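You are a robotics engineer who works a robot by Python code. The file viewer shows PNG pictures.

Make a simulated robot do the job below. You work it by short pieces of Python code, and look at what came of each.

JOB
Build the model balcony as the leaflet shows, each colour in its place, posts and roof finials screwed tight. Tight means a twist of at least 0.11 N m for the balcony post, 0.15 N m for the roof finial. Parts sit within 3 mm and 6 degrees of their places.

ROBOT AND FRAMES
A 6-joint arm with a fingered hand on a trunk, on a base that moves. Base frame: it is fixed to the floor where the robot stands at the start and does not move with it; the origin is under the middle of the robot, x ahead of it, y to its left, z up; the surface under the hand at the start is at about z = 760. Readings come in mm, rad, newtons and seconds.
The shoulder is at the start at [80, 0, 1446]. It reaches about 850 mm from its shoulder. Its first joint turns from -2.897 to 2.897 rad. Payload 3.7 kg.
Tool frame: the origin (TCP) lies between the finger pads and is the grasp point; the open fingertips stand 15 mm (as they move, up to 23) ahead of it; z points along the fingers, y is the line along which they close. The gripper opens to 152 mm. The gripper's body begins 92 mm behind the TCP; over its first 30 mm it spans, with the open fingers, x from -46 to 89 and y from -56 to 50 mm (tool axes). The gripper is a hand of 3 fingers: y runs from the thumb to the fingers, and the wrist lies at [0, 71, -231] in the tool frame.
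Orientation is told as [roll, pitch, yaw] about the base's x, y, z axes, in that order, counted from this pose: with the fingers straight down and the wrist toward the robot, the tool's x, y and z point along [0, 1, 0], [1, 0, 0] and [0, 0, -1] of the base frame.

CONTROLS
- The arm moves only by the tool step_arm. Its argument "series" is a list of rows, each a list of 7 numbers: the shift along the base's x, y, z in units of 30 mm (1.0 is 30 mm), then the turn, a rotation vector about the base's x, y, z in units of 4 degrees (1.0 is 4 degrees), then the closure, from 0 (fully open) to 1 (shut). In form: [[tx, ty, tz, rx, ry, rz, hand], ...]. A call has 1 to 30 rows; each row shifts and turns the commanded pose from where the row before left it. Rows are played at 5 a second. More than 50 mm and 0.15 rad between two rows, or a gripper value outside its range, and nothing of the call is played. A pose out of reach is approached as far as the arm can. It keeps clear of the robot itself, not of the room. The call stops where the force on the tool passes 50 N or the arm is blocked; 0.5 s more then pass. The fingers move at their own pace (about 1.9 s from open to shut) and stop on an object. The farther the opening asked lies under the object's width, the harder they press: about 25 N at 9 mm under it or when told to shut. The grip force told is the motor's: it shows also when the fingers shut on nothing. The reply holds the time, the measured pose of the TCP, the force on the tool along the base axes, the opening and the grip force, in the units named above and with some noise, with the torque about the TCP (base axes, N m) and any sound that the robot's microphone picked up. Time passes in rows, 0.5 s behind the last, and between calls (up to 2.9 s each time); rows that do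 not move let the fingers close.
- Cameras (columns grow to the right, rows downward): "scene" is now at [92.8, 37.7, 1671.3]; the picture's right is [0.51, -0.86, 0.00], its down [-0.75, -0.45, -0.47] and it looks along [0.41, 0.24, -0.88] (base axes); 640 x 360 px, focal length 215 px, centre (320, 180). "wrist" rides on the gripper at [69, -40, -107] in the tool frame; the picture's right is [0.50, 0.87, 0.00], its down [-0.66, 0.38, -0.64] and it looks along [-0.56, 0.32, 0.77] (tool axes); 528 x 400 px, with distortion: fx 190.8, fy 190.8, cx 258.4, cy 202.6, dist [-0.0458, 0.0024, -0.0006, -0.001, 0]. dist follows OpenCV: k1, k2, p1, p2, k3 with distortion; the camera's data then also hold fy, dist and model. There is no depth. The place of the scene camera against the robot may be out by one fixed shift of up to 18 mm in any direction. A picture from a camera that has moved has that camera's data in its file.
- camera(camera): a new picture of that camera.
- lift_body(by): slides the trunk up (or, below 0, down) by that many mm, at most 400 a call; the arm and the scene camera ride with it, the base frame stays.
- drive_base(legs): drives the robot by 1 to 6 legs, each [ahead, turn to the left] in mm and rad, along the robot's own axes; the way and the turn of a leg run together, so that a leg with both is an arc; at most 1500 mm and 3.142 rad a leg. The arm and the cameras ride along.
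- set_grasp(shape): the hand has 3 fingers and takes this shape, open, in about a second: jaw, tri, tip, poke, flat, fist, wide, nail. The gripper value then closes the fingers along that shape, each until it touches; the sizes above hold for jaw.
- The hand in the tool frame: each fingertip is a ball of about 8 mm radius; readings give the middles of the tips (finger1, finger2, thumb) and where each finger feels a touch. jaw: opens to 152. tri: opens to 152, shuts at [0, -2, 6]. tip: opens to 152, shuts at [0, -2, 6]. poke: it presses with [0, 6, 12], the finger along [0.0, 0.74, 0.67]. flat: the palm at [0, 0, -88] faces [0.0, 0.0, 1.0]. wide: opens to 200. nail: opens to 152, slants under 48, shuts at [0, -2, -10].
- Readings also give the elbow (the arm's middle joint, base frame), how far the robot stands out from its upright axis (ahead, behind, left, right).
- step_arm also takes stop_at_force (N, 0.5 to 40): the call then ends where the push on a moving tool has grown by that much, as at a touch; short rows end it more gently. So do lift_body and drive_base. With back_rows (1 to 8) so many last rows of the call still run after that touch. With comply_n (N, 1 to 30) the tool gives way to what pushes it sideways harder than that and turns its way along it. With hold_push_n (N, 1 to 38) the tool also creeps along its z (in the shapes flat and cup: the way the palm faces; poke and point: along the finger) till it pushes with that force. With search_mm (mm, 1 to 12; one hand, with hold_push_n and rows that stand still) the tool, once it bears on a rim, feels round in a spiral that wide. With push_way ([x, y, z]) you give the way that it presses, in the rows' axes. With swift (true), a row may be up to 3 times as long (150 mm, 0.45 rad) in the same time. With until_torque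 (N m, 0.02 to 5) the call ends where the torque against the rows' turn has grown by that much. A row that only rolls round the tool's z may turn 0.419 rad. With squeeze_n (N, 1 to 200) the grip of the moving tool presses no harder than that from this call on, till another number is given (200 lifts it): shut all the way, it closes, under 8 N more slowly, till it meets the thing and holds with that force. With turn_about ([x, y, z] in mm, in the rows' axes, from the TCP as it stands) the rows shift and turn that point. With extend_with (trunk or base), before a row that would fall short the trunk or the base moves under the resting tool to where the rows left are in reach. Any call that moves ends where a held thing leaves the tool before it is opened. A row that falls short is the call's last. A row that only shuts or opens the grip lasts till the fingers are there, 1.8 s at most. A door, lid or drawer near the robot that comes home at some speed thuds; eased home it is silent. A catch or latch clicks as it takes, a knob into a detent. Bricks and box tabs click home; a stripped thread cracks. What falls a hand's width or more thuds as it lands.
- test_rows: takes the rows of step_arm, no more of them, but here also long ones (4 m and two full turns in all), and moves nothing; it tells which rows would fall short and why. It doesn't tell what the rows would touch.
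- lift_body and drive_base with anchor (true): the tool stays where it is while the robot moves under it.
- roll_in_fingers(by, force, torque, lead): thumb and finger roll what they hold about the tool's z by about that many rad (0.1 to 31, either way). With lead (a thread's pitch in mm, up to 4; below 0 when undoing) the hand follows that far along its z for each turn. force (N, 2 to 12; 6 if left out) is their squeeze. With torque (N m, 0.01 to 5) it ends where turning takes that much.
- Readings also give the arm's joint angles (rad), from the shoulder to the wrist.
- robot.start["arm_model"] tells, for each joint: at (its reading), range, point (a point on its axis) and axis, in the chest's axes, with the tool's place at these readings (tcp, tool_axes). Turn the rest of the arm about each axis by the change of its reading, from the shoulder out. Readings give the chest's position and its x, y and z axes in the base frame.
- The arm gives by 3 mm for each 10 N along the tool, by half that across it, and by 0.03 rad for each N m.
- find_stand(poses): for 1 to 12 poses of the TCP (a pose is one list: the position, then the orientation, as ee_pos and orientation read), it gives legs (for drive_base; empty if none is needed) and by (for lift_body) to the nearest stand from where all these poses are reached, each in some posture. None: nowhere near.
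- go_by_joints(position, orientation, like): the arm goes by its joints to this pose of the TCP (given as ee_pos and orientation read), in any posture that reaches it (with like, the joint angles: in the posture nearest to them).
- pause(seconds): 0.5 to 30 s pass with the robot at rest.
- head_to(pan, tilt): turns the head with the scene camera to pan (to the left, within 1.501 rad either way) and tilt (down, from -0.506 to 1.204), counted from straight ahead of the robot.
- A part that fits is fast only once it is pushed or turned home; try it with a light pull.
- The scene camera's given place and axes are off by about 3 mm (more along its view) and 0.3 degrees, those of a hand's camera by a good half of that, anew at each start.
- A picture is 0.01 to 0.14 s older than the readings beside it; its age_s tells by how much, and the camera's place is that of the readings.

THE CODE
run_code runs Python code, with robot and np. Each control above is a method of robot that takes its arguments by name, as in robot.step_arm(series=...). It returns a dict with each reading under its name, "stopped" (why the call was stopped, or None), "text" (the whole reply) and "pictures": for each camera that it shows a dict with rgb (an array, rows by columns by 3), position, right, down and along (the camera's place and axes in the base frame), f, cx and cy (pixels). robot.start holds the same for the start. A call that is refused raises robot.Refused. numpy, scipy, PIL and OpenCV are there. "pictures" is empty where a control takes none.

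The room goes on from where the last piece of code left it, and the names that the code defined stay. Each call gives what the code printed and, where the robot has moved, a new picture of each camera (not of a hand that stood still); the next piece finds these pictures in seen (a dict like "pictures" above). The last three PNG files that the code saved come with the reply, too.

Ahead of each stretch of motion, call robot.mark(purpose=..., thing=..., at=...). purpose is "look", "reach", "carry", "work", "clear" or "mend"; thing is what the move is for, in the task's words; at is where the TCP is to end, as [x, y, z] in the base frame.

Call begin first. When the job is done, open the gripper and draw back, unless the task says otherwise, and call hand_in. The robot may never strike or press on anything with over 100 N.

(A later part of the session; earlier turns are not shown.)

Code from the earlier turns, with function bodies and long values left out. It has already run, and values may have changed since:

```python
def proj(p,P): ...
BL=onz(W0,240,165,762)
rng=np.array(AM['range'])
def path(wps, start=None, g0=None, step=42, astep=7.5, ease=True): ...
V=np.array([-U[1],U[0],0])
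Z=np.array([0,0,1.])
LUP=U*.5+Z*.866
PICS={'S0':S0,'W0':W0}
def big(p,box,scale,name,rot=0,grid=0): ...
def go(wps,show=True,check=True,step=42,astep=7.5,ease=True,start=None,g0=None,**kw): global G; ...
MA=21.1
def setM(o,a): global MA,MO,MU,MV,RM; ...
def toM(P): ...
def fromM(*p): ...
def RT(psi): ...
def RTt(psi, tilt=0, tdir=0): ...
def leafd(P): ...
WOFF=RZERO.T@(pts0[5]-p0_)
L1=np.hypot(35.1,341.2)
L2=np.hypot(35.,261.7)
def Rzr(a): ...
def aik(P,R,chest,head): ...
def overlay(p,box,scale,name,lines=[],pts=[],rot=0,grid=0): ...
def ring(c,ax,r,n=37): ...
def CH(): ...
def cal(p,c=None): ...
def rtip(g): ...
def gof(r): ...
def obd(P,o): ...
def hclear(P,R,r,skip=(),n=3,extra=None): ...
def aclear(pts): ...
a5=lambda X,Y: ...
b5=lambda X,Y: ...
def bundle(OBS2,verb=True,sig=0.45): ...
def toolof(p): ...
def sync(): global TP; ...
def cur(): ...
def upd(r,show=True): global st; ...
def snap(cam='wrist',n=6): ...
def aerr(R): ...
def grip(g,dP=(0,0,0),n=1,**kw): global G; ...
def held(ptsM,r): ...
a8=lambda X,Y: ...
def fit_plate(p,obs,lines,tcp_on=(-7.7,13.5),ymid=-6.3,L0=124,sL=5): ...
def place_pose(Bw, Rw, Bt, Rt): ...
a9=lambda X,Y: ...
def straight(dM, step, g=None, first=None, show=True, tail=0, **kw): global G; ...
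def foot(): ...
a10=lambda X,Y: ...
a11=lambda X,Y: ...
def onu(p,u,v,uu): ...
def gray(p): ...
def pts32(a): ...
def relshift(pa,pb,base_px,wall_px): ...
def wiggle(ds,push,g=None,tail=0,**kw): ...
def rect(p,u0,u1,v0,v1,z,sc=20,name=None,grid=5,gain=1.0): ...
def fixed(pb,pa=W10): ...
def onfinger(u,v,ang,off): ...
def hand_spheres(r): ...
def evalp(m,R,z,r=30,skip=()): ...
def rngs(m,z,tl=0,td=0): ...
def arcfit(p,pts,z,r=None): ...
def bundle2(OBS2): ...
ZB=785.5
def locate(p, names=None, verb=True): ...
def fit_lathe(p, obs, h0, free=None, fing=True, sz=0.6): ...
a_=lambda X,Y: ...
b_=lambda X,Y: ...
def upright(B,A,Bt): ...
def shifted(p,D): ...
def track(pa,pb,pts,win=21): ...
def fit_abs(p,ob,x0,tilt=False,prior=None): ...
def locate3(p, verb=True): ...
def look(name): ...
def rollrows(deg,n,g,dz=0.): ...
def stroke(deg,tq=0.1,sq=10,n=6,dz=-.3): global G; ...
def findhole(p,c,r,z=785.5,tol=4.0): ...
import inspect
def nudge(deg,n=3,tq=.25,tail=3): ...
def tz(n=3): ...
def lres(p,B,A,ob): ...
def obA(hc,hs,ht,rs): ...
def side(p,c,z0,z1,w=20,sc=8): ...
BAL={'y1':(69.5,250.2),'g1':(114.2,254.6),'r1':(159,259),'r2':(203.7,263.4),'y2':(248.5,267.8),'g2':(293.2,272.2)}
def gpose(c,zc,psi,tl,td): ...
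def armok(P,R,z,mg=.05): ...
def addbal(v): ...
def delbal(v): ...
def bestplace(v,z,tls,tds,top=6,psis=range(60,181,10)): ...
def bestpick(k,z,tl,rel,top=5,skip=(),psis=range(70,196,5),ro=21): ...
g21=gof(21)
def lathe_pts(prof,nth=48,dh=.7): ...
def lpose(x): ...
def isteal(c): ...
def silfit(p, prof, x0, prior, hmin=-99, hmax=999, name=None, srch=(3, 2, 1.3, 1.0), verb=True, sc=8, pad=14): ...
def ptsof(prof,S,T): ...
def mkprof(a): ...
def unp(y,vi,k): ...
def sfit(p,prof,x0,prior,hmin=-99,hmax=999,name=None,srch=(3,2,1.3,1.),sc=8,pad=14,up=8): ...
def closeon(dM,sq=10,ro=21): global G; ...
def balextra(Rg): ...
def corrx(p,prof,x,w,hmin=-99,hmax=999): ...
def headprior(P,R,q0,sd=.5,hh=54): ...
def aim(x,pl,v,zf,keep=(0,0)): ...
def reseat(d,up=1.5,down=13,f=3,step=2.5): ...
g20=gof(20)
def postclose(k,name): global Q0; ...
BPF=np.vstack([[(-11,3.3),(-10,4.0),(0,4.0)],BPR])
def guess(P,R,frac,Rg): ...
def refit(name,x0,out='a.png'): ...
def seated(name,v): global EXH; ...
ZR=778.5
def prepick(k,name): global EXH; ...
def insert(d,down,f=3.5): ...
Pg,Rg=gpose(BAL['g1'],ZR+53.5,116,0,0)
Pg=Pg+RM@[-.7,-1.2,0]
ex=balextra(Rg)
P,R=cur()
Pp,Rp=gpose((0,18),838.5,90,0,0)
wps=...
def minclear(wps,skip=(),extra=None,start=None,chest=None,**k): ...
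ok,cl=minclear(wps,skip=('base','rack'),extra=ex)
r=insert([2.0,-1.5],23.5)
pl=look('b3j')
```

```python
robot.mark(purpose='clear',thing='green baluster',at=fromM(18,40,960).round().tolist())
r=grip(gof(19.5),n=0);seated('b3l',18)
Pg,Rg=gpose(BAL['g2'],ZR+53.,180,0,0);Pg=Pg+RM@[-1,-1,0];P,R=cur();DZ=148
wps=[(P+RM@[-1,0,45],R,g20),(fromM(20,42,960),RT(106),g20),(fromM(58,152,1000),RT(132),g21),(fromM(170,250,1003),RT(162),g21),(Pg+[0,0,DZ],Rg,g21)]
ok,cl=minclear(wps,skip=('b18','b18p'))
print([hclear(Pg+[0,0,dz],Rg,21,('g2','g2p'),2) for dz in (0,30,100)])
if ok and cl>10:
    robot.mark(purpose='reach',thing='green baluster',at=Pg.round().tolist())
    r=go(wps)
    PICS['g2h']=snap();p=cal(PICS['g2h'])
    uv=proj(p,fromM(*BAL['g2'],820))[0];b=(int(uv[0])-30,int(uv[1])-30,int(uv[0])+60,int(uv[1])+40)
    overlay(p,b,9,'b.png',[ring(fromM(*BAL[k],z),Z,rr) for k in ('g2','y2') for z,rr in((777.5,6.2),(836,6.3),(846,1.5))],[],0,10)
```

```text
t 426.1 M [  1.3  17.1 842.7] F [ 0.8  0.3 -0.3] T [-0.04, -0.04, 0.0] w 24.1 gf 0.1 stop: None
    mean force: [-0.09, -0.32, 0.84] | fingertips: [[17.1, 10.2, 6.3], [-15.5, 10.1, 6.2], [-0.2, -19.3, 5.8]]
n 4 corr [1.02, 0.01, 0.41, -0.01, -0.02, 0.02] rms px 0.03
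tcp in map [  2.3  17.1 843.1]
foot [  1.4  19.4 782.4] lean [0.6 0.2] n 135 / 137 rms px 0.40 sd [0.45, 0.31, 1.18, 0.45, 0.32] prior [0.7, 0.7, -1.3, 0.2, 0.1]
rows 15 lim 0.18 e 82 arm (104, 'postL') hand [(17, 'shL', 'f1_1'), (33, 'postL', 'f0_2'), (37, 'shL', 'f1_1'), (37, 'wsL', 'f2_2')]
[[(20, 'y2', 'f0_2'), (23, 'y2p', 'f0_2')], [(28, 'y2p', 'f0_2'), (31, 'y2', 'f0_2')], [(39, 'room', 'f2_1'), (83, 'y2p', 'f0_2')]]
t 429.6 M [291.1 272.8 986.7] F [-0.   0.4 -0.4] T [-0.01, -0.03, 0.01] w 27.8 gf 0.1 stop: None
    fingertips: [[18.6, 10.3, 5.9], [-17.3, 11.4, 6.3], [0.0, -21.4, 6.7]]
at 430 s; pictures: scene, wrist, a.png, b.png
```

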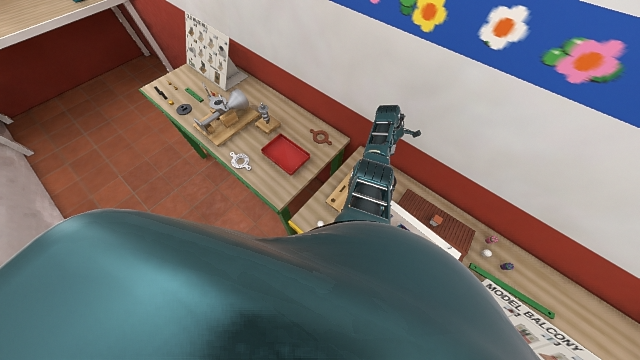

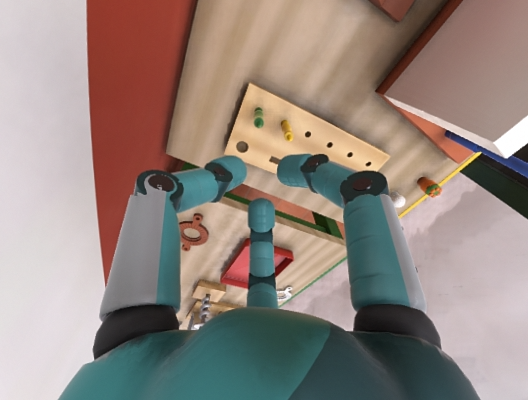

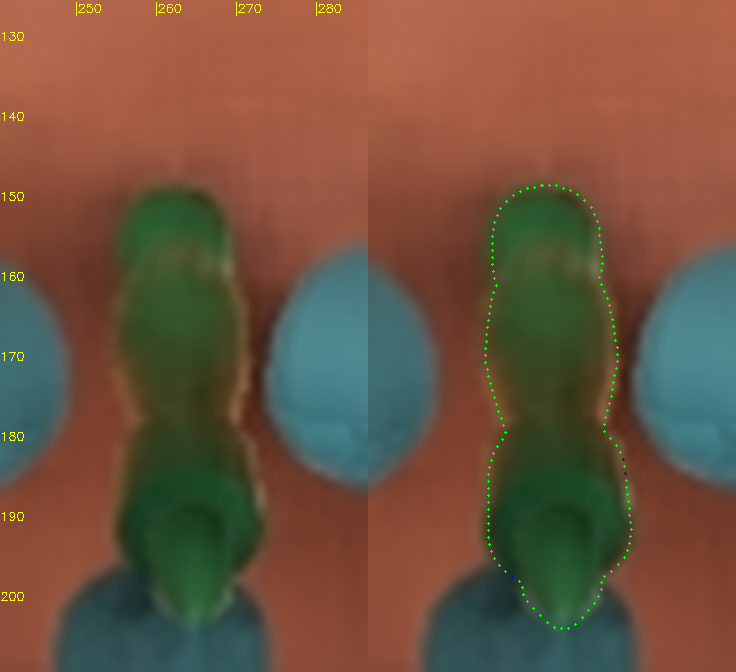

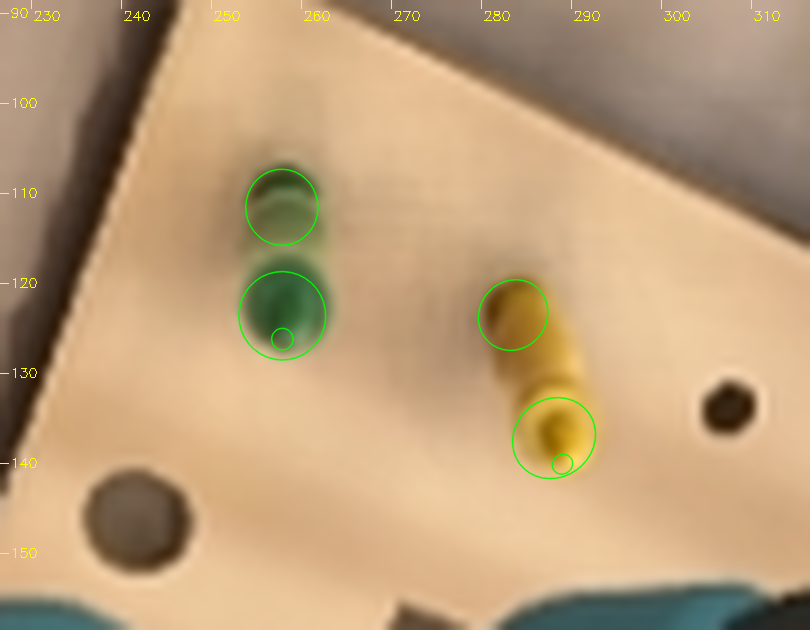

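```python
r=upd(robot.lift_body(by=-DZ-.5))
d=prepick('g2','g2g')
```

```text
t 431.9 M [290.6 271.8 838.5] F [-0.6 -0.2 -0.1] T [0.02, 0.0, -0.02] w 27.8 gf 0.1 stop: None
    fingertips: [[18.6, 10.3, 5.9], [-17.3, 11.4, 6.3], [0.0, -21.4, 6.7]]
foot [292.3 272.4 777.6] lean [ 0.1 -0.2] n 134 / 134 rms px 0.20 sd [0.17, 0.26, 0.56, 0.19, 0.27] prior [0.1, 0.1, -0.4]
offset [ 1.7  0.3 -0.9]
at 432 s; pictures: scene, wrist, a.png
```

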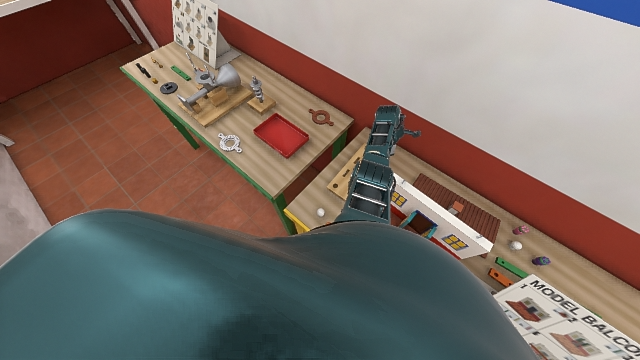

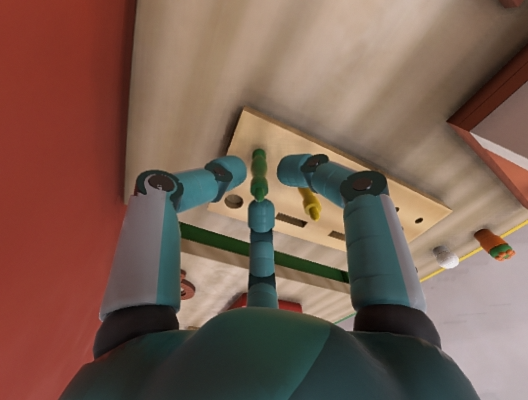

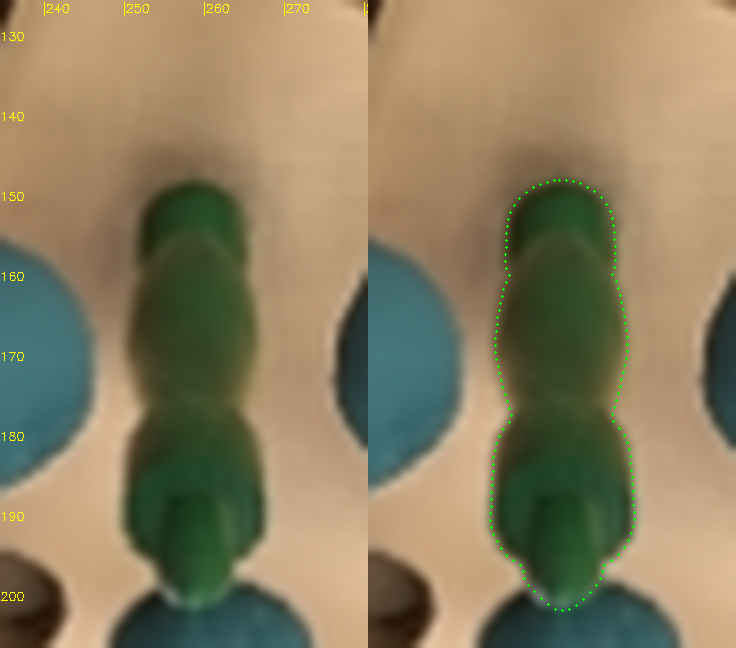

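```python
r=closeon([1.7,.3,-.8],sq=12)
postclose('g2','g2c')
ex=balextra(Rg);P,R=cur();c,h=CH()
Pp,Rp=gpose((0,-18),838.5,90,0,0)
wps=[(fromM(170,252,1003),RT(162),1),(fromM(56,150,1000),RT(132),1),(fromM(18,8,958),RT(102),1),(Pp+[0,0,62],RT(92),1),(Pp+[0,0,19],Rp,1)]
ok,cl=minclear(wps,skip=('base','rack'),extra=ex,start=(P+[0,0,DZ],R),chest=c+[0,0,DZ])
if ok and cl>12 and r['gripper_width']>7:
    robot.mark(purpose='carry',thing='green baluster',at=Pp.round().tolist())
    r=upd(robot.lift_body(by=DZ))
    r=go(wps);pl,x=refit('b4i',[0,-18,803,0,0])
```

```text
t 433.5 M [293.8 272.4 837.2] F [-0.1 -0.8  0.7] T [-0.05, -0.0, -0.02] w 9.7 gf 11.6 stop: None
    fingertips: [[11.2, 6.1, 5.0], [-11.1, 6.2, 6.2], [-0.1, -10.7, 5.2]] | touch: [[5.2, 4.1, 5.0], [-5.8, 3.3, 5.9], [-0.6, -5.6, 4.3]]
foot [293.1 272.9 776.9] lean [ 0.4 -1.2] n 73 / 132 rms px 0.30 sd [0.27, 0.43, 1.09, 0.29, 0.42] prior [0.9, 0.4, 0.7, 0.5, -1.3]
head in tool [0.7 0.3 6.4]
rows 15 lim 0.19 e 80 arm (114, 'postL') hand [(19, 'b18', 'f0_2'), (22, 'b18', 'held'), (23, 'b18', 'held'), (32, 'b18p', 'held')]
t 435.9 M [293.2 273.4 984.4] F [ 0.8 -0.2  1.5] T [-0.01, 0.03, 0.01] w 9.7 gf 12.4 stop: None
    fingertips: [[11.2, 6.1, 5.0], [-11.1, 6.2, 6.2], [-0.1, -10.7, 5.2]] | touch: [[5.2, 4.4, 5.0], [-5.9, 2.8, 5.7], [0.4, -5.4, 5.4]]
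t 439.4 M [ -0.6 -18.6 863. ] F [-0.7 -0.7 -0.5] T [0.0, -0.02, 0.05] w 9.7 gf 12.0 stop: None
    fingertips: [[11.2, 6.1, 5.0], [-11.1, 6.2, 6.2], [-0.1, -10.7, 5.2]] | touch: [[4.9, 3.4, 4.9], [-5.9, 2.6, 5.6], [0.3, -6.5, 5.4]]
n 4 corr [1.12, -0.37, 1.29, -0.01, 0.05, -0.04] rms px 0.06
tcp in map [  0.6 -19.  864.3]
foot [ -0.1 -18.3 804. ] lean [ 0.3 -0.4] n 78 / 140 rms px 0.35 sd [0.25, 0.18, 0.44, 0.27, 0.2] prior [-0.6, -0.1, -0.2]
peg end [ -0.1 -18.3 793. ]
at 439 s; pictures: scene, wrist, a.png
```

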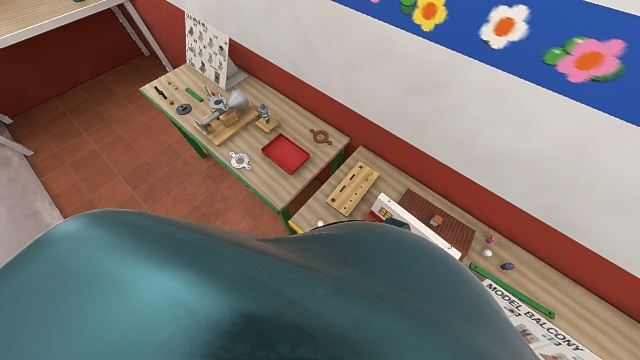

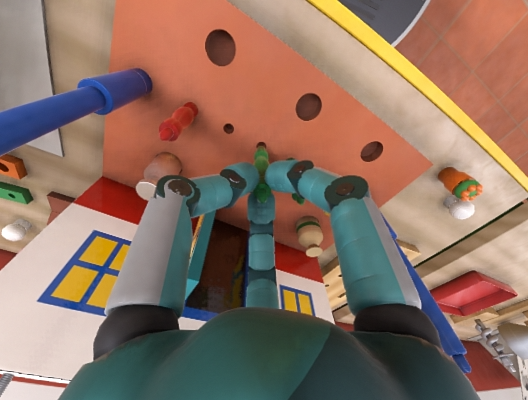

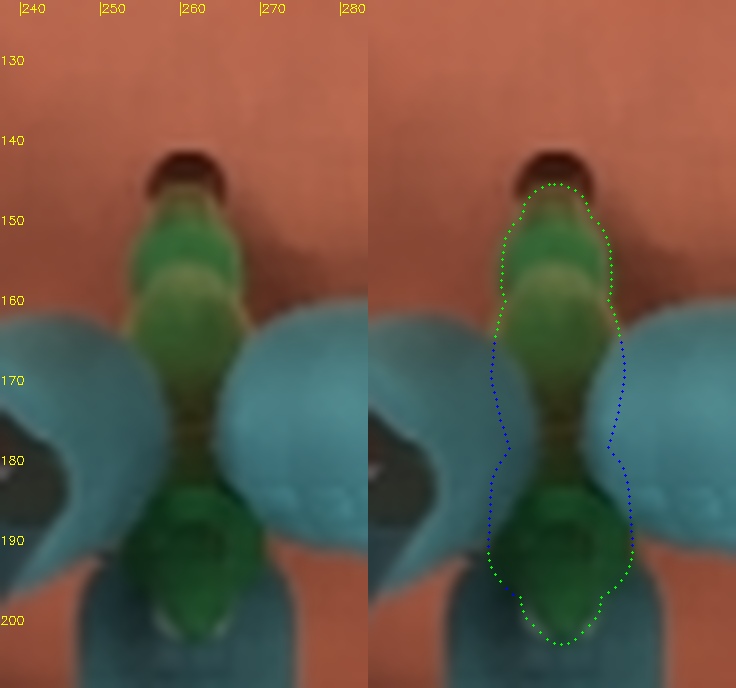

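```python
r=insert([.4,.45],23)
pl=look('b4j');big(pl,(235,135,300,210),8,'a.png',0,10)
```

```text
t 442.2 M [  1.1 -18.9 844.4] F [-0.3  0.7  0.2] T [0.01, 0.02, 0.01] w 10.1 gf 12.1 stop: stopped in row 10: the force on the tool changed by as much as was asked; the commanded pose now lies on the row's line, as far along as the tool got
    fingertips: [[10.2, 5.5, 5.4], [-11.1, 6.2, 6.2], [-0.1, -10.7, 5.2]] | touch: [[4.9, 4.3, 4.9], [-6.7, 2.3, 5.7], [0.0, -5.6, 5.3]] | stopped in row 10: the force on the tool changed by as much as was asked; the commanded pose now lies on the row's line, as far along as the tool got
n 4 corr [0.54, 0.57, -0.95, -0.01, 0.04, 0.0] rms px 0.06
tcp in map [  1.7 -18.4 843.4]
at 442 s; pictures: scene, wrist, a.png
```

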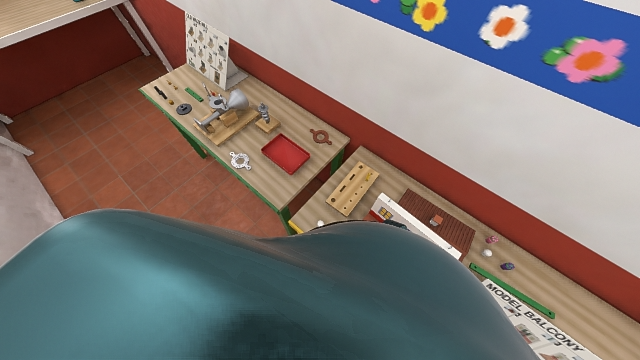

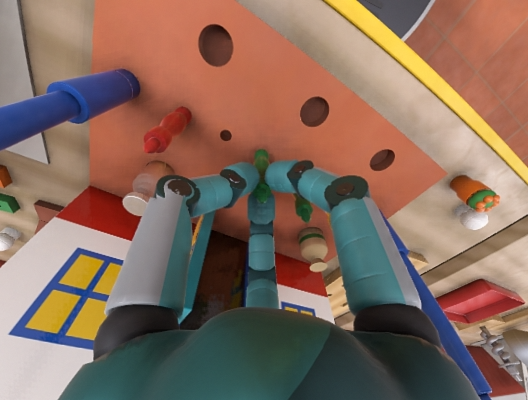

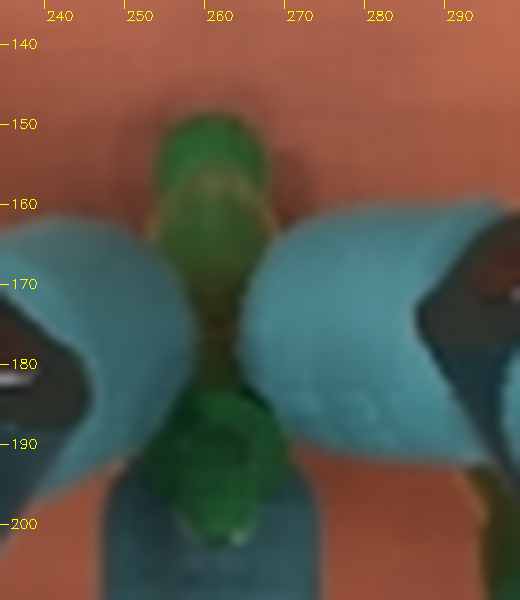

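```python
robot.mark(purpose='clear',thing='green baluster',at=fromM(18,10,960).round().tolist())
r=grip(gof(19.5),n=0);seated('b4l',-18)
Pg,Rg=gpose(BAL['y2'],ZR+54.,160,0,0);Pg=Pg+RM@[0,-1,0];P,R=cur();DZ=130
wps=[(P+RM@[-1,0,45],R,g20),(fromM(20,14,958),RT(104),g20),(fromM(58,150,1000),RT(130),g21),(fromM(165,250,995),RT(152),g21),(Pg+[0,0,DZ],Rg,g21)]
ok,cl=minclear(wps,skip=('b-18','b-18p'))
print([hclear(Pg+[0,0,dz],Rg,21,('y2','y2p'),2) for dz in (0,30,100)])
if ok and cl>10:
    robot.mark(purpose='reach',thing='yellow baluster',at=Pg.round().tolist())
    r=go(wps)
    if r and not r['stopped']:
        r=upd(robot.lift_body(by=-DZ))
        d=prepick('y2','y2g')
```

```text
t 443.3 M [  1.  -18.9 843.9] F [-0.1  0.3  0.6] T [0.03, -0.02, -0.05] w 22.2 gf 0.0 stop: None
    mean force: [-0.15, -0.21, 0.75] | fingertips: [[15.7, 9.2, 5.5], [-16.5, 10.4, 5.8], [-0.2, -19.0, 6.0]]
n 4 corr [0.51, 0.6, -0.96, -0.01, 0.02, -0.01] rms px 0.05
tcp in map [  1.5 -18.3 842.9]
foot [  1.  -17.1 783.4] lean [ 0.4 -0.1] n 137 / 138 rms px 0.39 sd [0.43, 0.3, 1.11, 0.46, 0.3] prior [0.5, 0.4, -0.8, 0.1, -0.0]
rows 14 lim 0.17 e 80 arm (117, 'postL') hand [(20, 'b18p', 'f0_2'), (36, 'wall', 'f2_2'), (36, 'wsL', 'f2_2'), (37, 'postL', 'f0_2')]
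[[(52, 'rack', 'f0_2'), (64, 'table', 'f0_2')], [(82, 'rack', 'f0_2'), (86, 'wall', 'f0_1')], [(88, 'room', 'f2_1'), (88, 'wall', 'f0_1')]]
t 446.6 M [247.3 268.  967.7] F [-0.8  1.   0.2] T [-0.02, -0.02, -0.02] w 26.6 gf 0.0 stop: None
    fingertips: [[17.9, 11.6, 7.1], [-18.7, 11.6, 6.0], [0.1, -20.6, 5.8]]
t 448.6 M [246.7 268.9 837. ] F [ 0.3 -0.3 -0.2] T [-0.02, -0.02, 0.03] w 26.6 gf 0.1 stop: None
    fingertips: [[17.9, 11.6, 7.1], [-18.7, 11.6, 6.0], [0.1, -20.6, 5.8]]
foot [247.5 267.8 776.3] lean [-0.2 -0.3] n 134 / 134 rms px 0.26 sd [0.13, 0.42, 0.91, 0.16, 0.38] prior [-1.7, -0.3, -0.4]
offset [ 0.6 -1.4 -0.7]
at 449 s; pictures: scene, wrist, a.png
```

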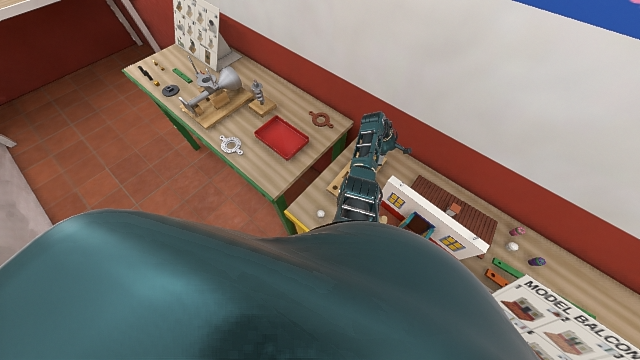

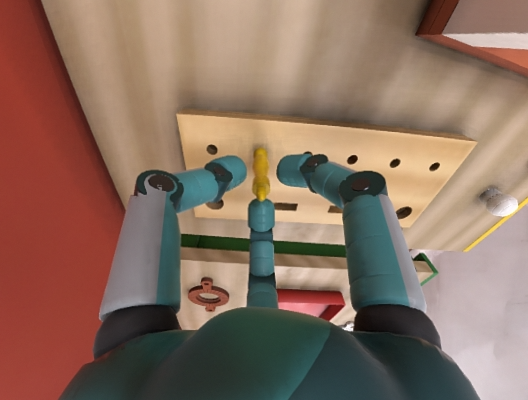

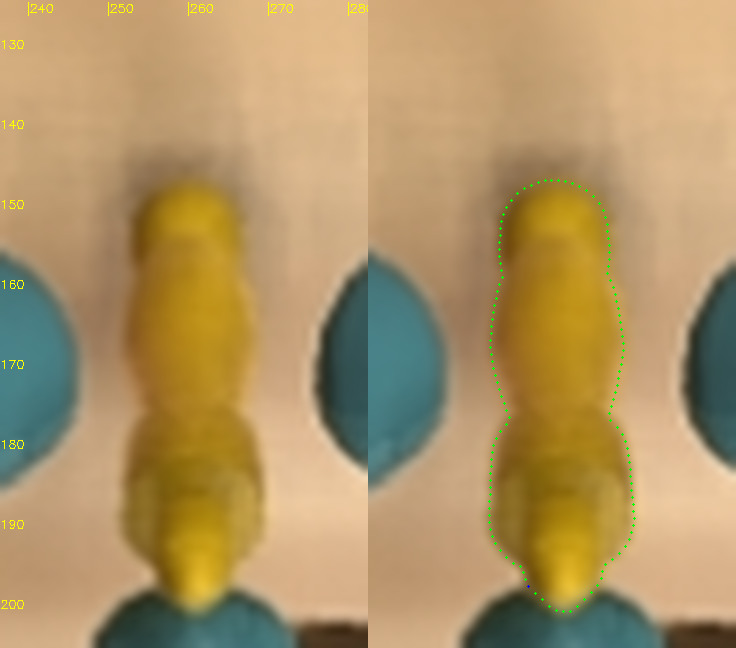

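```python
r=closeon([.6,-1.7,.3],sq=12)
postclose('y2','y2c')
ex=balextra(Rg);P,R=cur();c,h=CH()
Pp,Rp=gpose((0,-54),838.5,120,0,0)
wps=[(fromM(165,250,995),RT(152),1),(fromM(56,150,1000),RT(135),1),(fromM(22,-18,965),RT(122),1),(Pp+[0,0,75],RT(120),1),(Pp+[0,0,26],Rp,1)]
ok,cl=minclear(wps,skip=('base','rack'),extra=ex,start=(P+[0,0,DZ],R),chest=c+[0,0,DZ])
print([hclear(Pp+[0,0,dz],Rp,r_,(),3) for dz,r_ in ((0,12),(0,17),(20,17))])
if ok and cl>10 and r['gripper_width']>7:
    robot.mark(purpose='carry',thing='yellow baluster',at=Pp.round().tolist())
    r=upd(robot.lift_body(by=DZ))
    r=go(wps);pl,x=refit('b5i',[0,-54,810,0,0])
```

```text
t 450.0 M [246.3 267.8 838.1] F [0.9 0.3 0.2] T [0.04, 0.01, -0.01] w 7.9 gf 11.8 stop: None
    fingertips: [[11.3, 7.5, 5.9], [-8.5, 5.1, 6.1], [0.0, -11.6, 6.0]] | touch: [[6.6, 2.7, 6.1], [-5.8, 2.3, 6.1], [-0.5, -7.8, 6.4]]
foot [245.8 267.5 778.9] lean [2.  0.5] n 63 / 138 rms px 0.32 sd [0.16, 0.46, 1.0, 0.23, 0.55] prior [-1.0, -1.9, -0.3, 2.4, 0.6]
head in tool [-0.7 -1.3  5.2]
rows 14 lim 0.23 e 55 arm (149, 'postL') hand [(15, 'b-18p', 'f1_2'), (23, 'b-18', 'held'), (25, 'b-18p', 'held'), (34, 'b-18p', 'held')]
[[(4, 'b-18', 'f1_2'), (4, 'b-90', 'f2_2'), (5, 'b-18p', 'f1_1')], [(3, 'b-18', 'f1_2'), (3, 'b-90', 'f2_2'), (4, 'b-18p', 'f1_2')], [(10, 'b-18p', 'f1_2'), (10, 'b-90p', 'f2_2'), (13, 'b-18', 'f1_2')]]
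t 452.1 M [247.6 266.7 967.7] F [-0.4 -0.   0. ] T [-0.01, -0.02, 0.02] w 8.7 gf 12.1 stop: None
    fingertips: [[10.8, 6.1, 5.6], [-8.5, 5.1, 6.1], [0.0, -11.6, 6.0]] | touch: [[7.1, 3.5, 5.6], [-5.4, 3.6, 6.3], [-0.4, -6.5, 6.3]]
t 455.4 M [ -0.2 -54.  870.3] F [-0.4 -0.2  0.2] T [0.01, -0.03, 0.01] w 8.7 gf 12.2 stop: None
    fingertips: [[10.8, 6.1, 5.6], [-8.5, 5.1, 6.1], [0.0, -11.6, 6.0]] | touch: [[6.0, 3.2, 5.5], [-4.2, 3.2, 5.8], [0.0, -6.3, 6.4]]
n 1 corr [0.72, 0.67, 0.07, -0.01, -0.0, -0.0] rms px 0.0
tcp in map [  0.6 -53.4 870.4]
foot [ -0.5 -54.8 811.1] lean [-0.7 -1.4] n 86 / 135 rms px 0.28 sd [0.17, 0.26, 0.5, 0.2, 0.26] prior [6.9, -0.2, 0.3]
peg end [ -0.3 -54.5 800.1]
at 455 s; pictures: scene, wrist, a.png
```

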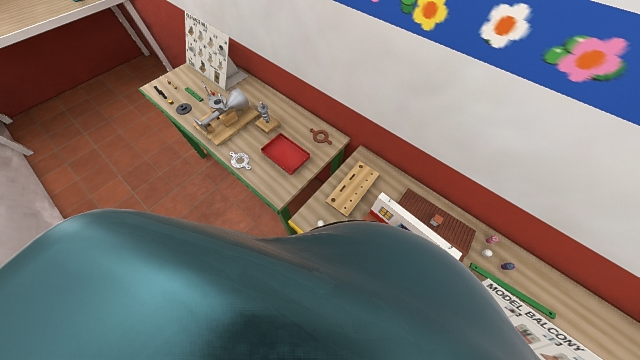

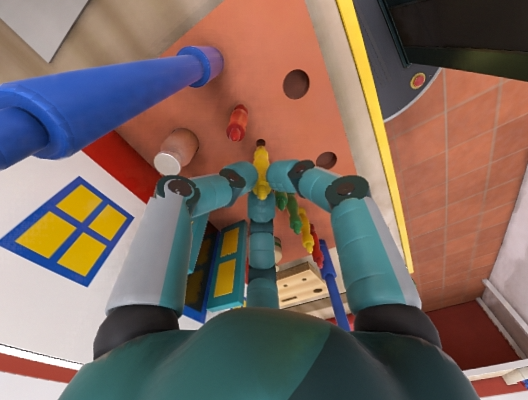

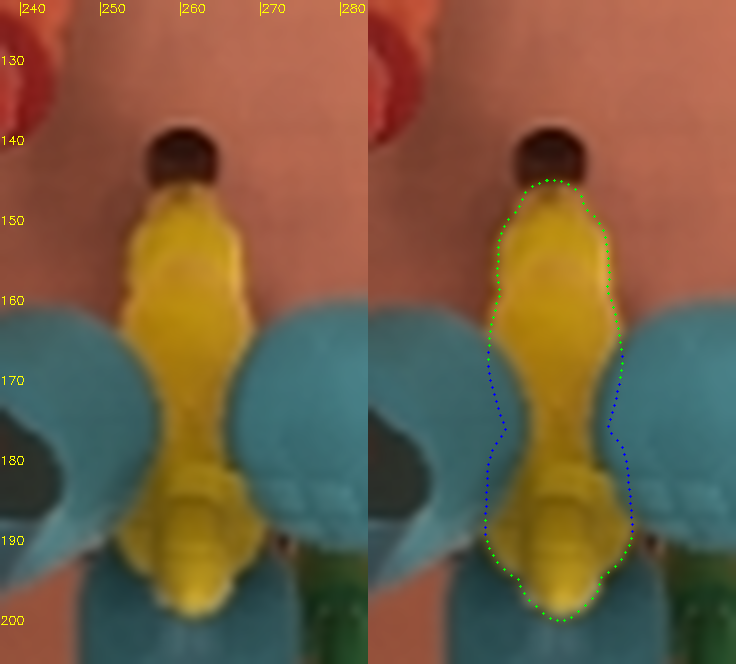

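```python
P,R=toolof(PICS['b5i']);P=P+RM@pl['corr']
x=sfit(pl,BPF,x,headprior(P,R,np.array([1.8,-1,5.2]),np.array([1.2,1.2,.6])),name='a.png',srch=(2,1.3,1))
B,Rr=lpose(x);print('peg end',toM(B-11*Rr[:,2]),R.T@(B+54*Rr[:,2]-P))
print(arcfit(pl,[(260.3,138.3),(255.9,142.5),(264.8,142.5),(257.2,139.5),(263.5,139.5)],ZB,4.8))
overlay(pl,(248,132,274,156),28,'b.png',[ring(fromM(0,-54,ZB),Z,4.8),ring(B-10*Rr[:,2],Z,4.0)],[],0,5)
```

```text
foot [ -0.5 -54.8 811.3] lean [-0.7 -1.4] n 86 / 134 rms px 0.27 sd [0.18, 0.28, 0.57, 0.2, 0.28] prior [0.9, -0.5, -0.1]
peg end [ -0.4 -54.5 800.3] [ 2.9 -1.5  5.1]
(array([ -0.2, -54.3]), 4.8, 0.10086445164957347)
at 455 s; pictures: a.png, b.png
```

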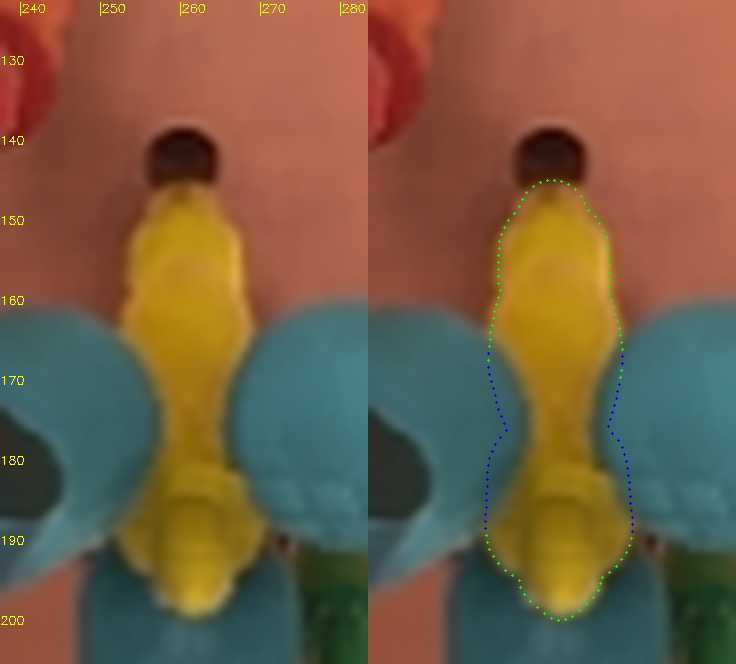

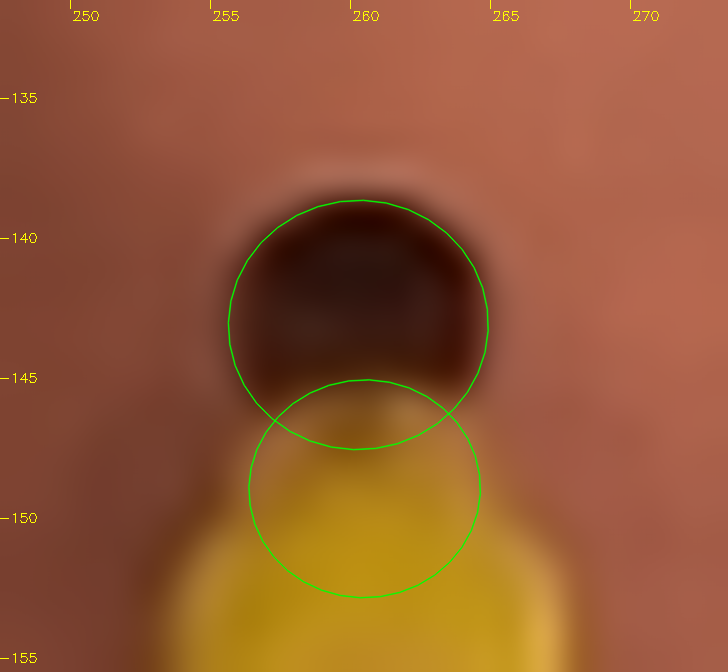

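```python
r=insert([.45,.6],29.5)
PICS['b5j']=snap();big(PICS['b5j'],(215,125,320,225),7,'a.png',0,10)
```

```text
t 458.5 M [  1.4 -53.1 843.8] F [0.8 0.3 0.2] T [-0.03, 0.01, 0.01] w 8.7 gf 11.5 stop: stopped in row 12: the force on the tool changed by as much as was asked; the commanded pose now lies on the row's line, as far along as the tool got
    fingertips: [[10.6, 5.6, 5.1], [-8.5, 5.1, 6.1], [0.0, -11.6, 6.0]] | touch: [[6.1, 2.3, 4.7], [-5.0, 2.9, 6.6], [0.9, -7.0, 6.3]] | stopped in row 12: the force on the tool changed by as much as was asked; the commanded pose now lies on the row's line, as far along as the tool got
at 458 s; pictures: scene, wrist, a.png
```

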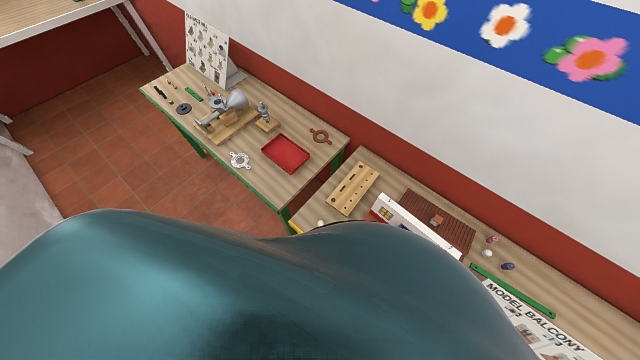

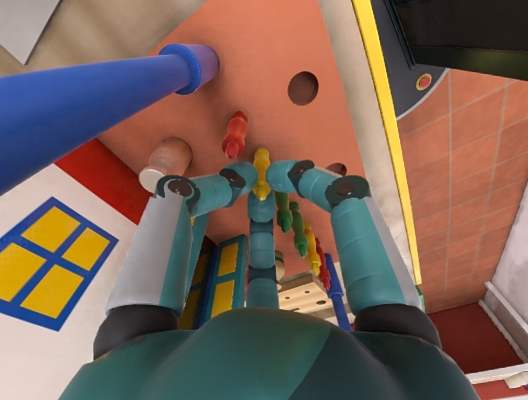

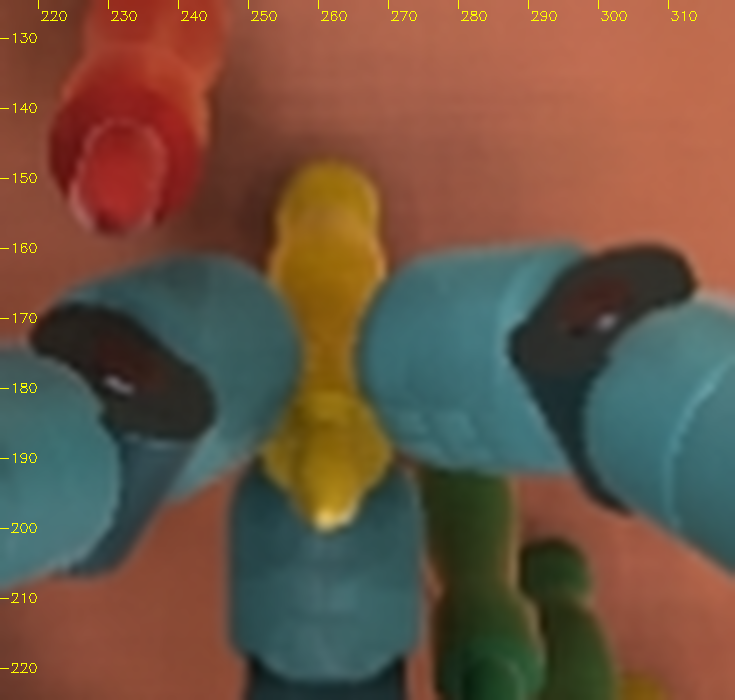

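```python
robot.mark(purpose='clear',thing='yellow baluster',at=fromM(1,-53,900).round().tolist())
r=grip(gof(18.5),n=0);seated('b5l',-54)
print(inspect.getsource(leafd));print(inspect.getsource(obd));print(L1,L2,WOFF,rng)
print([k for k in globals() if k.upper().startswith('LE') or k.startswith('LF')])
print(list(PICS))
```

```text
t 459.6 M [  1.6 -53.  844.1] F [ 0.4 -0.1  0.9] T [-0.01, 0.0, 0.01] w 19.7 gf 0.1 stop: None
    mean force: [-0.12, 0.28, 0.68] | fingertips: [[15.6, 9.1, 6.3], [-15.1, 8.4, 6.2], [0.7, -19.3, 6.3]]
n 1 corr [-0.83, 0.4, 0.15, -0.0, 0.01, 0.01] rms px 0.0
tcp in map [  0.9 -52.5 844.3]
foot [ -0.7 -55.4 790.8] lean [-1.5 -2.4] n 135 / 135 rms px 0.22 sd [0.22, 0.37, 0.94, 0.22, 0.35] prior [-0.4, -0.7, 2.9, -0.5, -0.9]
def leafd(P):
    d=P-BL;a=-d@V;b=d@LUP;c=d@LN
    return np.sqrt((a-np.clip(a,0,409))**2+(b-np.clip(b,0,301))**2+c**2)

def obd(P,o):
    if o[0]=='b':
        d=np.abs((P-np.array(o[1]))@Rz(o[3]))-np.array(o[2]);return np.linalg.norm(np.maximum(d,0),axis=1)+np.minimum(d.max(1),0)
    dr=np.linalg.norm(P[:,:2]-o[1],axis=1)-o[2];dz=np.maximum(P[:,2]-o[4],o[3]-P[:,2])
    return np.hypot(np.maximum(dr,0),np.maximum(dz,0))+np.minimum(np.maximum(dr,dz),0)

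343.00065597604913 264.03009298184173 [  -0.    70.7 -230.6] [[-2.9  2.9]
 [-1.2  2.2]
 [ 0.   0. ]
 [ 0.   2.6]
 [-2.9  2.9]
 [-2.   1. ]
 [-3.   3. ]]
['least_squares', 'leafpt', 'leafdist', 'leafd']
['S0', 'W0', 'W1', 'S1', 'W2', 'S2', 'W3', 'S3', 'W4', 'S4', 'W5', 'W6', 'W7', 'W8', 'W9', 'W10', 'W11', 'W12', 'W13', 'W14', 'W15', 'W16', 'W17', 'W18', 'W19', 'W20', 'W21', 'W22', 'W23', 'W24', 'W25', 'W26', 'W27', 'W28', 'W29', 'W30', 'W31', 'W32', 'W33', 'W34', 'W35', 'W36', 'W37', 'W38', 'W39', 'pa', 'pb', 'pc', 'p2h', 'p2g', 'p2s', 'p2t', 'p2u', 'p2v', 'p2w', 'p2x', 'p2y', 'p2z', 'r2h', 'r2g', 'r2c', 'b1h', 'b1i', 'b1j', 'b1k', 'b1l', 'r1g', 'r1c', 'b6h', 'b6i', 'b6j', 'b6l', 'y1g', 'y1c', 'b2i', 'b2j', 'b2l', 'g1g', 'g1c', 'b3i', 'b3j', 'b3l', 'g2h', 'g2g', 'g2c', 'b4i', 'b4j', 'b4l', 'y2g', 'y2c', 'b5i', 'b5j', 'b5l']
at 460 s; pictures: scene, wrist, a.png
```

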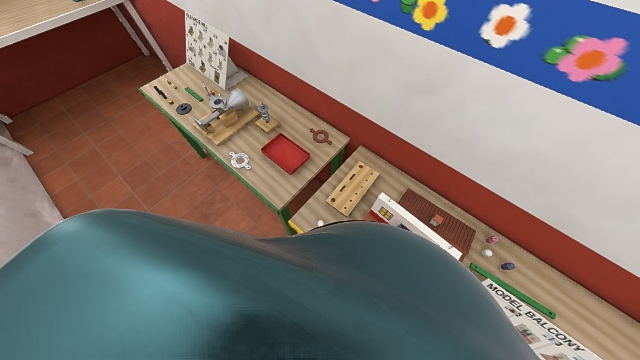

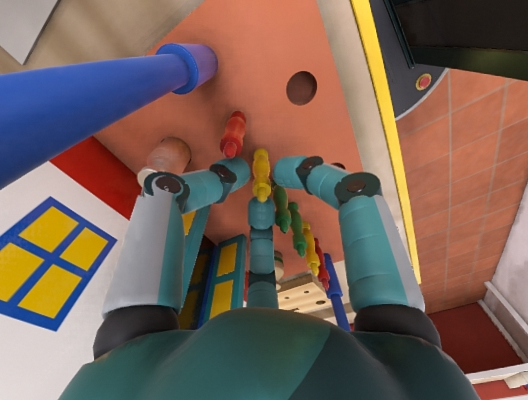

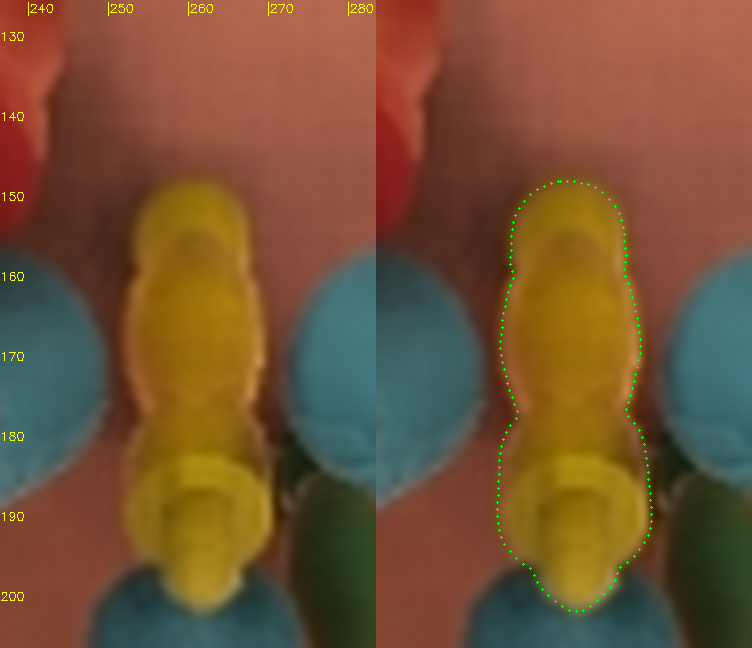

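```python
print(toM(BL),toM(BL-409*V),toM(BL+301*LUP),toM(BL+301*LUP-409*V))
def standCH(u,v,hd,z=1478): return fromM(u,v,z),np.radians(MA+hd)
def ev(P,R,ch):
    c,h=ch;q,m,pts=aik(P,R,c,h)
    if q is None:return m,-99,-99,None
    return m,(Rzr(h).T@(pts[1]-c))[0],aclear(pts)[0],q
RC=np.array([198,-424]);RD=np.array([-np.sin(np.radians(4.7)),np.cos(np.radians(4.7))])
res=[]
for off in (0,54):
  for psi in (5,65,125):
    for tl,td in((0,0),(10,185),(10,5),(12,275),(12,95)):
        R=RTt(psi,tl,td);P=fromM(*(RC+off*RD),767)-R@[0,0,6]
        hc=hclear(P,R,30,('table',),1)[0]
        best=[]
        for u in range(-330,-120,30):
            for v in range(-480,60,45):
                hd=np.degrees(np.arctan2(-330-v,200-u))
                m,e,a,q=ev(P,R,standCH(u,v,hd))
                if m>.04 and e>12:best.append((a,round(m,2),u,v,round(hd)))
        best.sort(reverse=True);print(off,psi,tl,td,hc,best[:3])
```

```text
[ -48.5 -234.   762. ] [ -16.8 -641.8  762. ] [ 101.6 -222.4 1022.7] [ 133.2 -630.1 1022.7]
0 5 0 0 (76, 'leaf', 'cam') [(55, np.float64(0.06), -150, -255, -12), (49, np.float64(0.04), -180, -435, 15), (43, np.float64(0.23), -150, -300, -5)]
0 5 10 185 (95, 'leaf', 'cam') []
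0 5 10 5 (58, 'leaf', 'neck') [(32, np.float64(0.12), -150, -165, -25), (30, np.float64(0.08), -180, -210, -18), (23, np.float64(0.15), -210, -300, -4)]
0 5 12 275 (81, 'leaf', 'neck') [(52, np.float64(0.06), -150, -210, -19), (40, np.float64(0.22), -150, -255, -12), (37, np.float64(0.22), -150, -480, 23)]
0 5 12 95 (71, 'leaf', 'cam') [(44, np.float64(0.16), -150, -390, 10), (39, np.float64(0.22), -150, -435, 17), (37, np.float64(0.22), -150, -480, 23)]
0 65 0 0 (43, 'leaf', 'cam') [(32, np.float64(0.1), -150, -120, -31), (26, np.float64(0.06), -210, -255, -10), (20, np.float64(0.32), -150, -165, -25)]
0 65 10 185 (58, 'leaf', 'cam') [(48, np.float64(0.07), -150, -480, 23), (45, np.float64(0.15), -150, -255, -12), (39, np.float64(0.2), -150, -435, 17)]
0 65 10 5 (31, 'leaf', 'cam') [(3, np.float64(0.19), -150, -75, -36), (-1, np.float64(0.22), -180, -120, -29), (-1, np.float64(0.06), -240, -210, -15)]
0 65 12 275 (44, 'leaf', 'cam') [(19, np.float64(0.13), -150, -120, -31), (13, np.float64(0.12), -180, -435, 15), (12, np.float64(0.18), -180, -210, -18)]
0 65 12 95 (44, 'leaf', 'cam') [(35, np.float64(0.13), -150, -165, -25), (34, np.float64(0.07), -180, -210, -18), (28, np.float64(0.1), -210, -300, -4)]
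0 125 0 0 (6, 'leaf', 'neck') [(-19, np.float64(0.12), -180, -75, -34), (-22, np.float64(0.27), -150, -75, -36), (-22, np.float64(0.16), -210, -120, -27)]
0 125 10 185 (46, 'leaf', 'neck') [(15, np.float64(0.08), -150, -75, -36), (11, np.float64(0.11), -180, -120, -29), (10, np.float64(0.05), -210, -165, -22)]
0 125 10 5 (-24, 'leaf', 'neck') [(-37, np.float64(0.11), -150, -30, -41), (-38, np.float64(0.06), -150, -120, -31), (-39, np.float64(0.48), -180, -165, -23)]
0 125 12 275 (14, 'leaf', 'neck') [(-27, np.float64(0.15), -150, -30, -41), (-31, np.float64(0.21), -180, -75, -34), (-32, np.float64(0.2), -210, -120, -27)]
0 125 12 95 (4, 'leaf', 'neck') [(-14, np.float64(0.12), -180, -120, -29), (-17, np.float64(0.18), -210, -165, -22), (-18, np.float64(0.14), -240, -210, -15)]
54 5 0 0 (73, 'roof', 'f0_1') [(48, np.float64(0.08), -180, -300, -5), (47, np.float64(0.17), -150, -210, -19), (47, np.float64(0.06), -180, -435, 15)]
54 5 10 185 (71, 'roof', 'f0_1') []
54 5 10 5 (58, 'leaf', 'neck') [(27, np.float64(0.23), -150, -120, -31), (26, np.float64(0.08), -210, -210, -16), (24, np.float64(0.2), -180, -165, -23)]
54 5 12 275 (62, 'roof', 'f0_1') [(47, np.float64(0.05), -180, -255, -11), (46, np.float64(0.09), -150, -480, 23), (45, np.float64(0.15), -150, -165, -25)]
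54 5 12 95 (71, 'leaf', 'cam') [(44, np.float64(0.17), -150, -300, -5), (37, np.float64(0.26), -150, -345, 2), (35, np.float64(0.25), -150, -480, 23)]
54 65 0 0 (42, 'leaf', 'cam') [(26, np.float64(0.2), -150, -75, -36), (25, np.float64(0.14), -180, -120, -29), (21, np.float64(0.14), -210, -210, -16)]
54 65 10 185 (58, 'leaf', 'cam') [(51, np.float64(0.07), -150, -165, -25), (47, np.float64(0.1), -150, -435, 17), (40, np.float64(0.21), -150, -210, -19)]
54 65 10 5 (31, 'leaf', 'cam') [(0, np.float64(0.28), -150, -30, -41), (-4, np.float64(0.3), -180, -75, -34), (-4, np.float64(0.06), -270, -345, 2)]
54 65 12 275 (44, 'leaf', 'cam') [(17, np.float64(0.09), -180, -120, -29), (15, np.float64(0.2), -150, -75, -36), (14, np.float64(0.12), -180, -390, 9)]
54 65 12 95 (44, 'leaf', 'cam') [(29, np.float64(0.23), -150, -120, -31), (28, np.float64(0.18), -180, -165, -23), (25, np.float64(0.13), -210, -480, 20)]
54 125 0 0 (6, 'leaf', 'neck') [(-17, np.float64(0.12), -150, 15, -45), (-22, np.float64(0.22), -180, -30, -38), (-24, np.float64(0.31), -150, -30, -41)]
54 125 10 185 (45, 'leaf', 'neck') [(11, np.float64(0.19), -150, -30, -41), (7, np.float64(0.21), -180, -75, -34), (6, np.float64(0.16), -210, -120, -27)]
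54 125 10 5 (-25, 'leaf', 'neck') [(-37, np.float64(0.15), -150, 15, -45), (-38, np.float64(0.09), -180, -30, -38), (-39, np.float64(0.42), -150, -120, -31)]
54 125 12 275 (14, 'leaf', 'neck') [(-30, np.float64(0.24), -150, 15, -45), (-32, np.float64(0.14), -210, -480, 20), (-33, np.float64(0.27), -210, -75, -32)]
54 125 12 95 (4, 'leaf', 'neck') [(-17, np.float64(0.17), -180, -75, -34), (-19, np.float64(0.28), -210, -120, -27), (-19, np.float64(0.08), -150, -75, -36)]
at 460 s; pictures: none, as the robot has not moved
```

```python
BC=np.array([252,-424])
def evs(poses,ch):
    o=[ev(P,R,ch) for P,R in poses];return min(x[0] for x in o),min(x[1] for x in o),min(x[2] for x in o)
out=[]
for u in range(-260,-139,20):
  for v in range(-400,-79,30):
    hd=np.degrees(np.arctan2(-250-v,150-u));ch=standCH(u,v,hd);row=[]
    for C,zs in((RC,(970,852)),(BC,(985,953))):
        best=None
        for psi in (5,65,125,305):
            R=RT(psi);P=fromM(*C,773)
            m,e,a=evs([(P,R),(P+[0,0,60],R)],ch)
            if m<.04 or e<12:continue
            for fl in (0,180):
                R2=RT(psi-5+fl);m2,e2,a2=evs([(fromM(0,0,z),R2) for z in zs],ch)
                if m2<.04 or e2<12:continue
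                c_=(min(a,a2),round(m,2),round(m2,2),psi,fl)
                if best is None or c_>best:best=c_
        row.append(best)
    if row[0] and row[1]:out.append((min(row[0][0],row[1][0]),u,v,round(hd),row))
out.sort(key=lambda x:-x[0])
for o in out[:25]:print(o[:4],[tuple(float(x) for x in b) for b in o[4]])
```

```text
(56, -140, -250, 0) [(56.0, 0.07, 0.12, 5.0, 180.0), (56.0, 0.2, 0.23, 65.0, 180.0)]
(48, -140, -280, 6) [(48.0, 0.04, 0.12, 5.0, 180.0), (52.0, 0.25, 0.24, 65.0, 180.0)]
(21, -160, -370, 21) [(21.0, 0.05, 0.52, 305.0, 0.0), (56.0, 0.1, 0.18, 65.0, 180.0)]
(17, -160, -400, 26) [(17.0, 0.06, 0.54, 305.0, 0.0), (56.0, 0.07, 0.19, 65.0, 180.0)]
(13, -140, -130, -22) [(27.0, 0.24, 0.1, 65.0, 180.0), (13.0, 0.32, 0.19, 125.0, 180.0)]
(12, -140, -220, -6) [(12.0, 0.5, 0.23, 65.0, 180.0), (60.0, 0.11, 0.22, 65.0, 180.0)]
(8, -140, -160, -17) [(20.0, 0.36, 0.17, 65.0, 180.0), (8.0, 0.41, 0.22, 125.0, 180.0)]
(7, -160, -310, 11) [(7.0, 0.42, 0.18, 65.0, 180.0), (57.0, 0.08, 0.16, 65.0, 180.0)]
(7, -160, -190, -11) [(19.0, 0.32, 0.08, 65.0, 180.0), (7.0, 0.4, 0.28, 125.0, 180.0)]
(5, -160, -340, 16) [(5.0, 0.37, 0.19, 65.0, 180.0), (56.0, 0.1, 0.17, 65.0, 180.0)]
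(4, -140, -310, 12) [(4.0, 0.42, 0.25, 65.0, 180.0), (48.0, 0.28, 0.24, 65.0, 180.0)]
(4, -140, -190, -12) [(15.0, 0.44, 0.21, 65.0, 180.0), (4.0, 0.48, 0.25, 125.0, 180.0)]
(3, -180, -250, 0) [(15.0, 0.32, 0.05, 65.0, 180.0), (3.0, 0.41, 0.35, 125.0, 180.0)]
(3, -160, -220, -6) [(15.0, 0.39, 0.12, 65.0, 180.0), (3.0, 0.47, 0.32, 125.0, 180.0)]
(3, -140, -340, 17) [(3.0, 0.37, 0.26, 65.0, 180.0), (47.0, 0.3, 0.24, 65.0, 180.0)]
(2, -140, -400, 27) [(2.0, 0.28, 0.26, 65.0, 180.0), (46.0, 0.28, 0.24, 65.0, 180.0)]
(2, -140, -370, 22) [(2.0, 0.32, 0.26, 65.0, 180.0), (46.0, 0.3, 0.24, 65.0, 180.0)]
(0, -200, -340, 14) [(15.0, 0.26, 0.05, 65.0, 180.0), (0.0, 0.38, 0.4, 125.0, 180.0)]
(0, -180, -280, 5) [(12.0, 0.36, 0.08, 65.0, 180.0), (0.0, 0.45, 0.37, 125.0, 180.0)]
(0, -160, -250, 0) [(11.0, 0.44, 0.15, 65.0, 180.0), (0.0, 0.52, 0.37, 125.0, 180.0)]
(-1, -200, -400, 23) [(15.0, 0.24, 0.09, 65.0, 180.0), (-1.0, 0.37, 0.46, 125.0, 180.0)]
(-1, -200, -370, 19) [(14.0, 0.26, 0.07, 65.0, 180.0), (-1.0, 0.38, 0.43, 125.0, 180.0)]
(-2, -180, -310, 10) [(10.0, 0.39, 0.1, 65.0, 180.0), (-2.0, 0.48, 0.4, 125.0, 180.0)]
(-2, -160, -280, 6) [(9.0, 0.46, 0.16, 65.0, 180.0), (-2.0, 0.56, 0.41, 125.0, 180.0)]
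(-3, -180, -340, 15) [(9.0, 0.38, 0.12, 65.0, 180.0), (-3.0, 0.5, 0.42, 125.0, 180.0)]
at 460 s; pictures: none, as the robot has not moved
```

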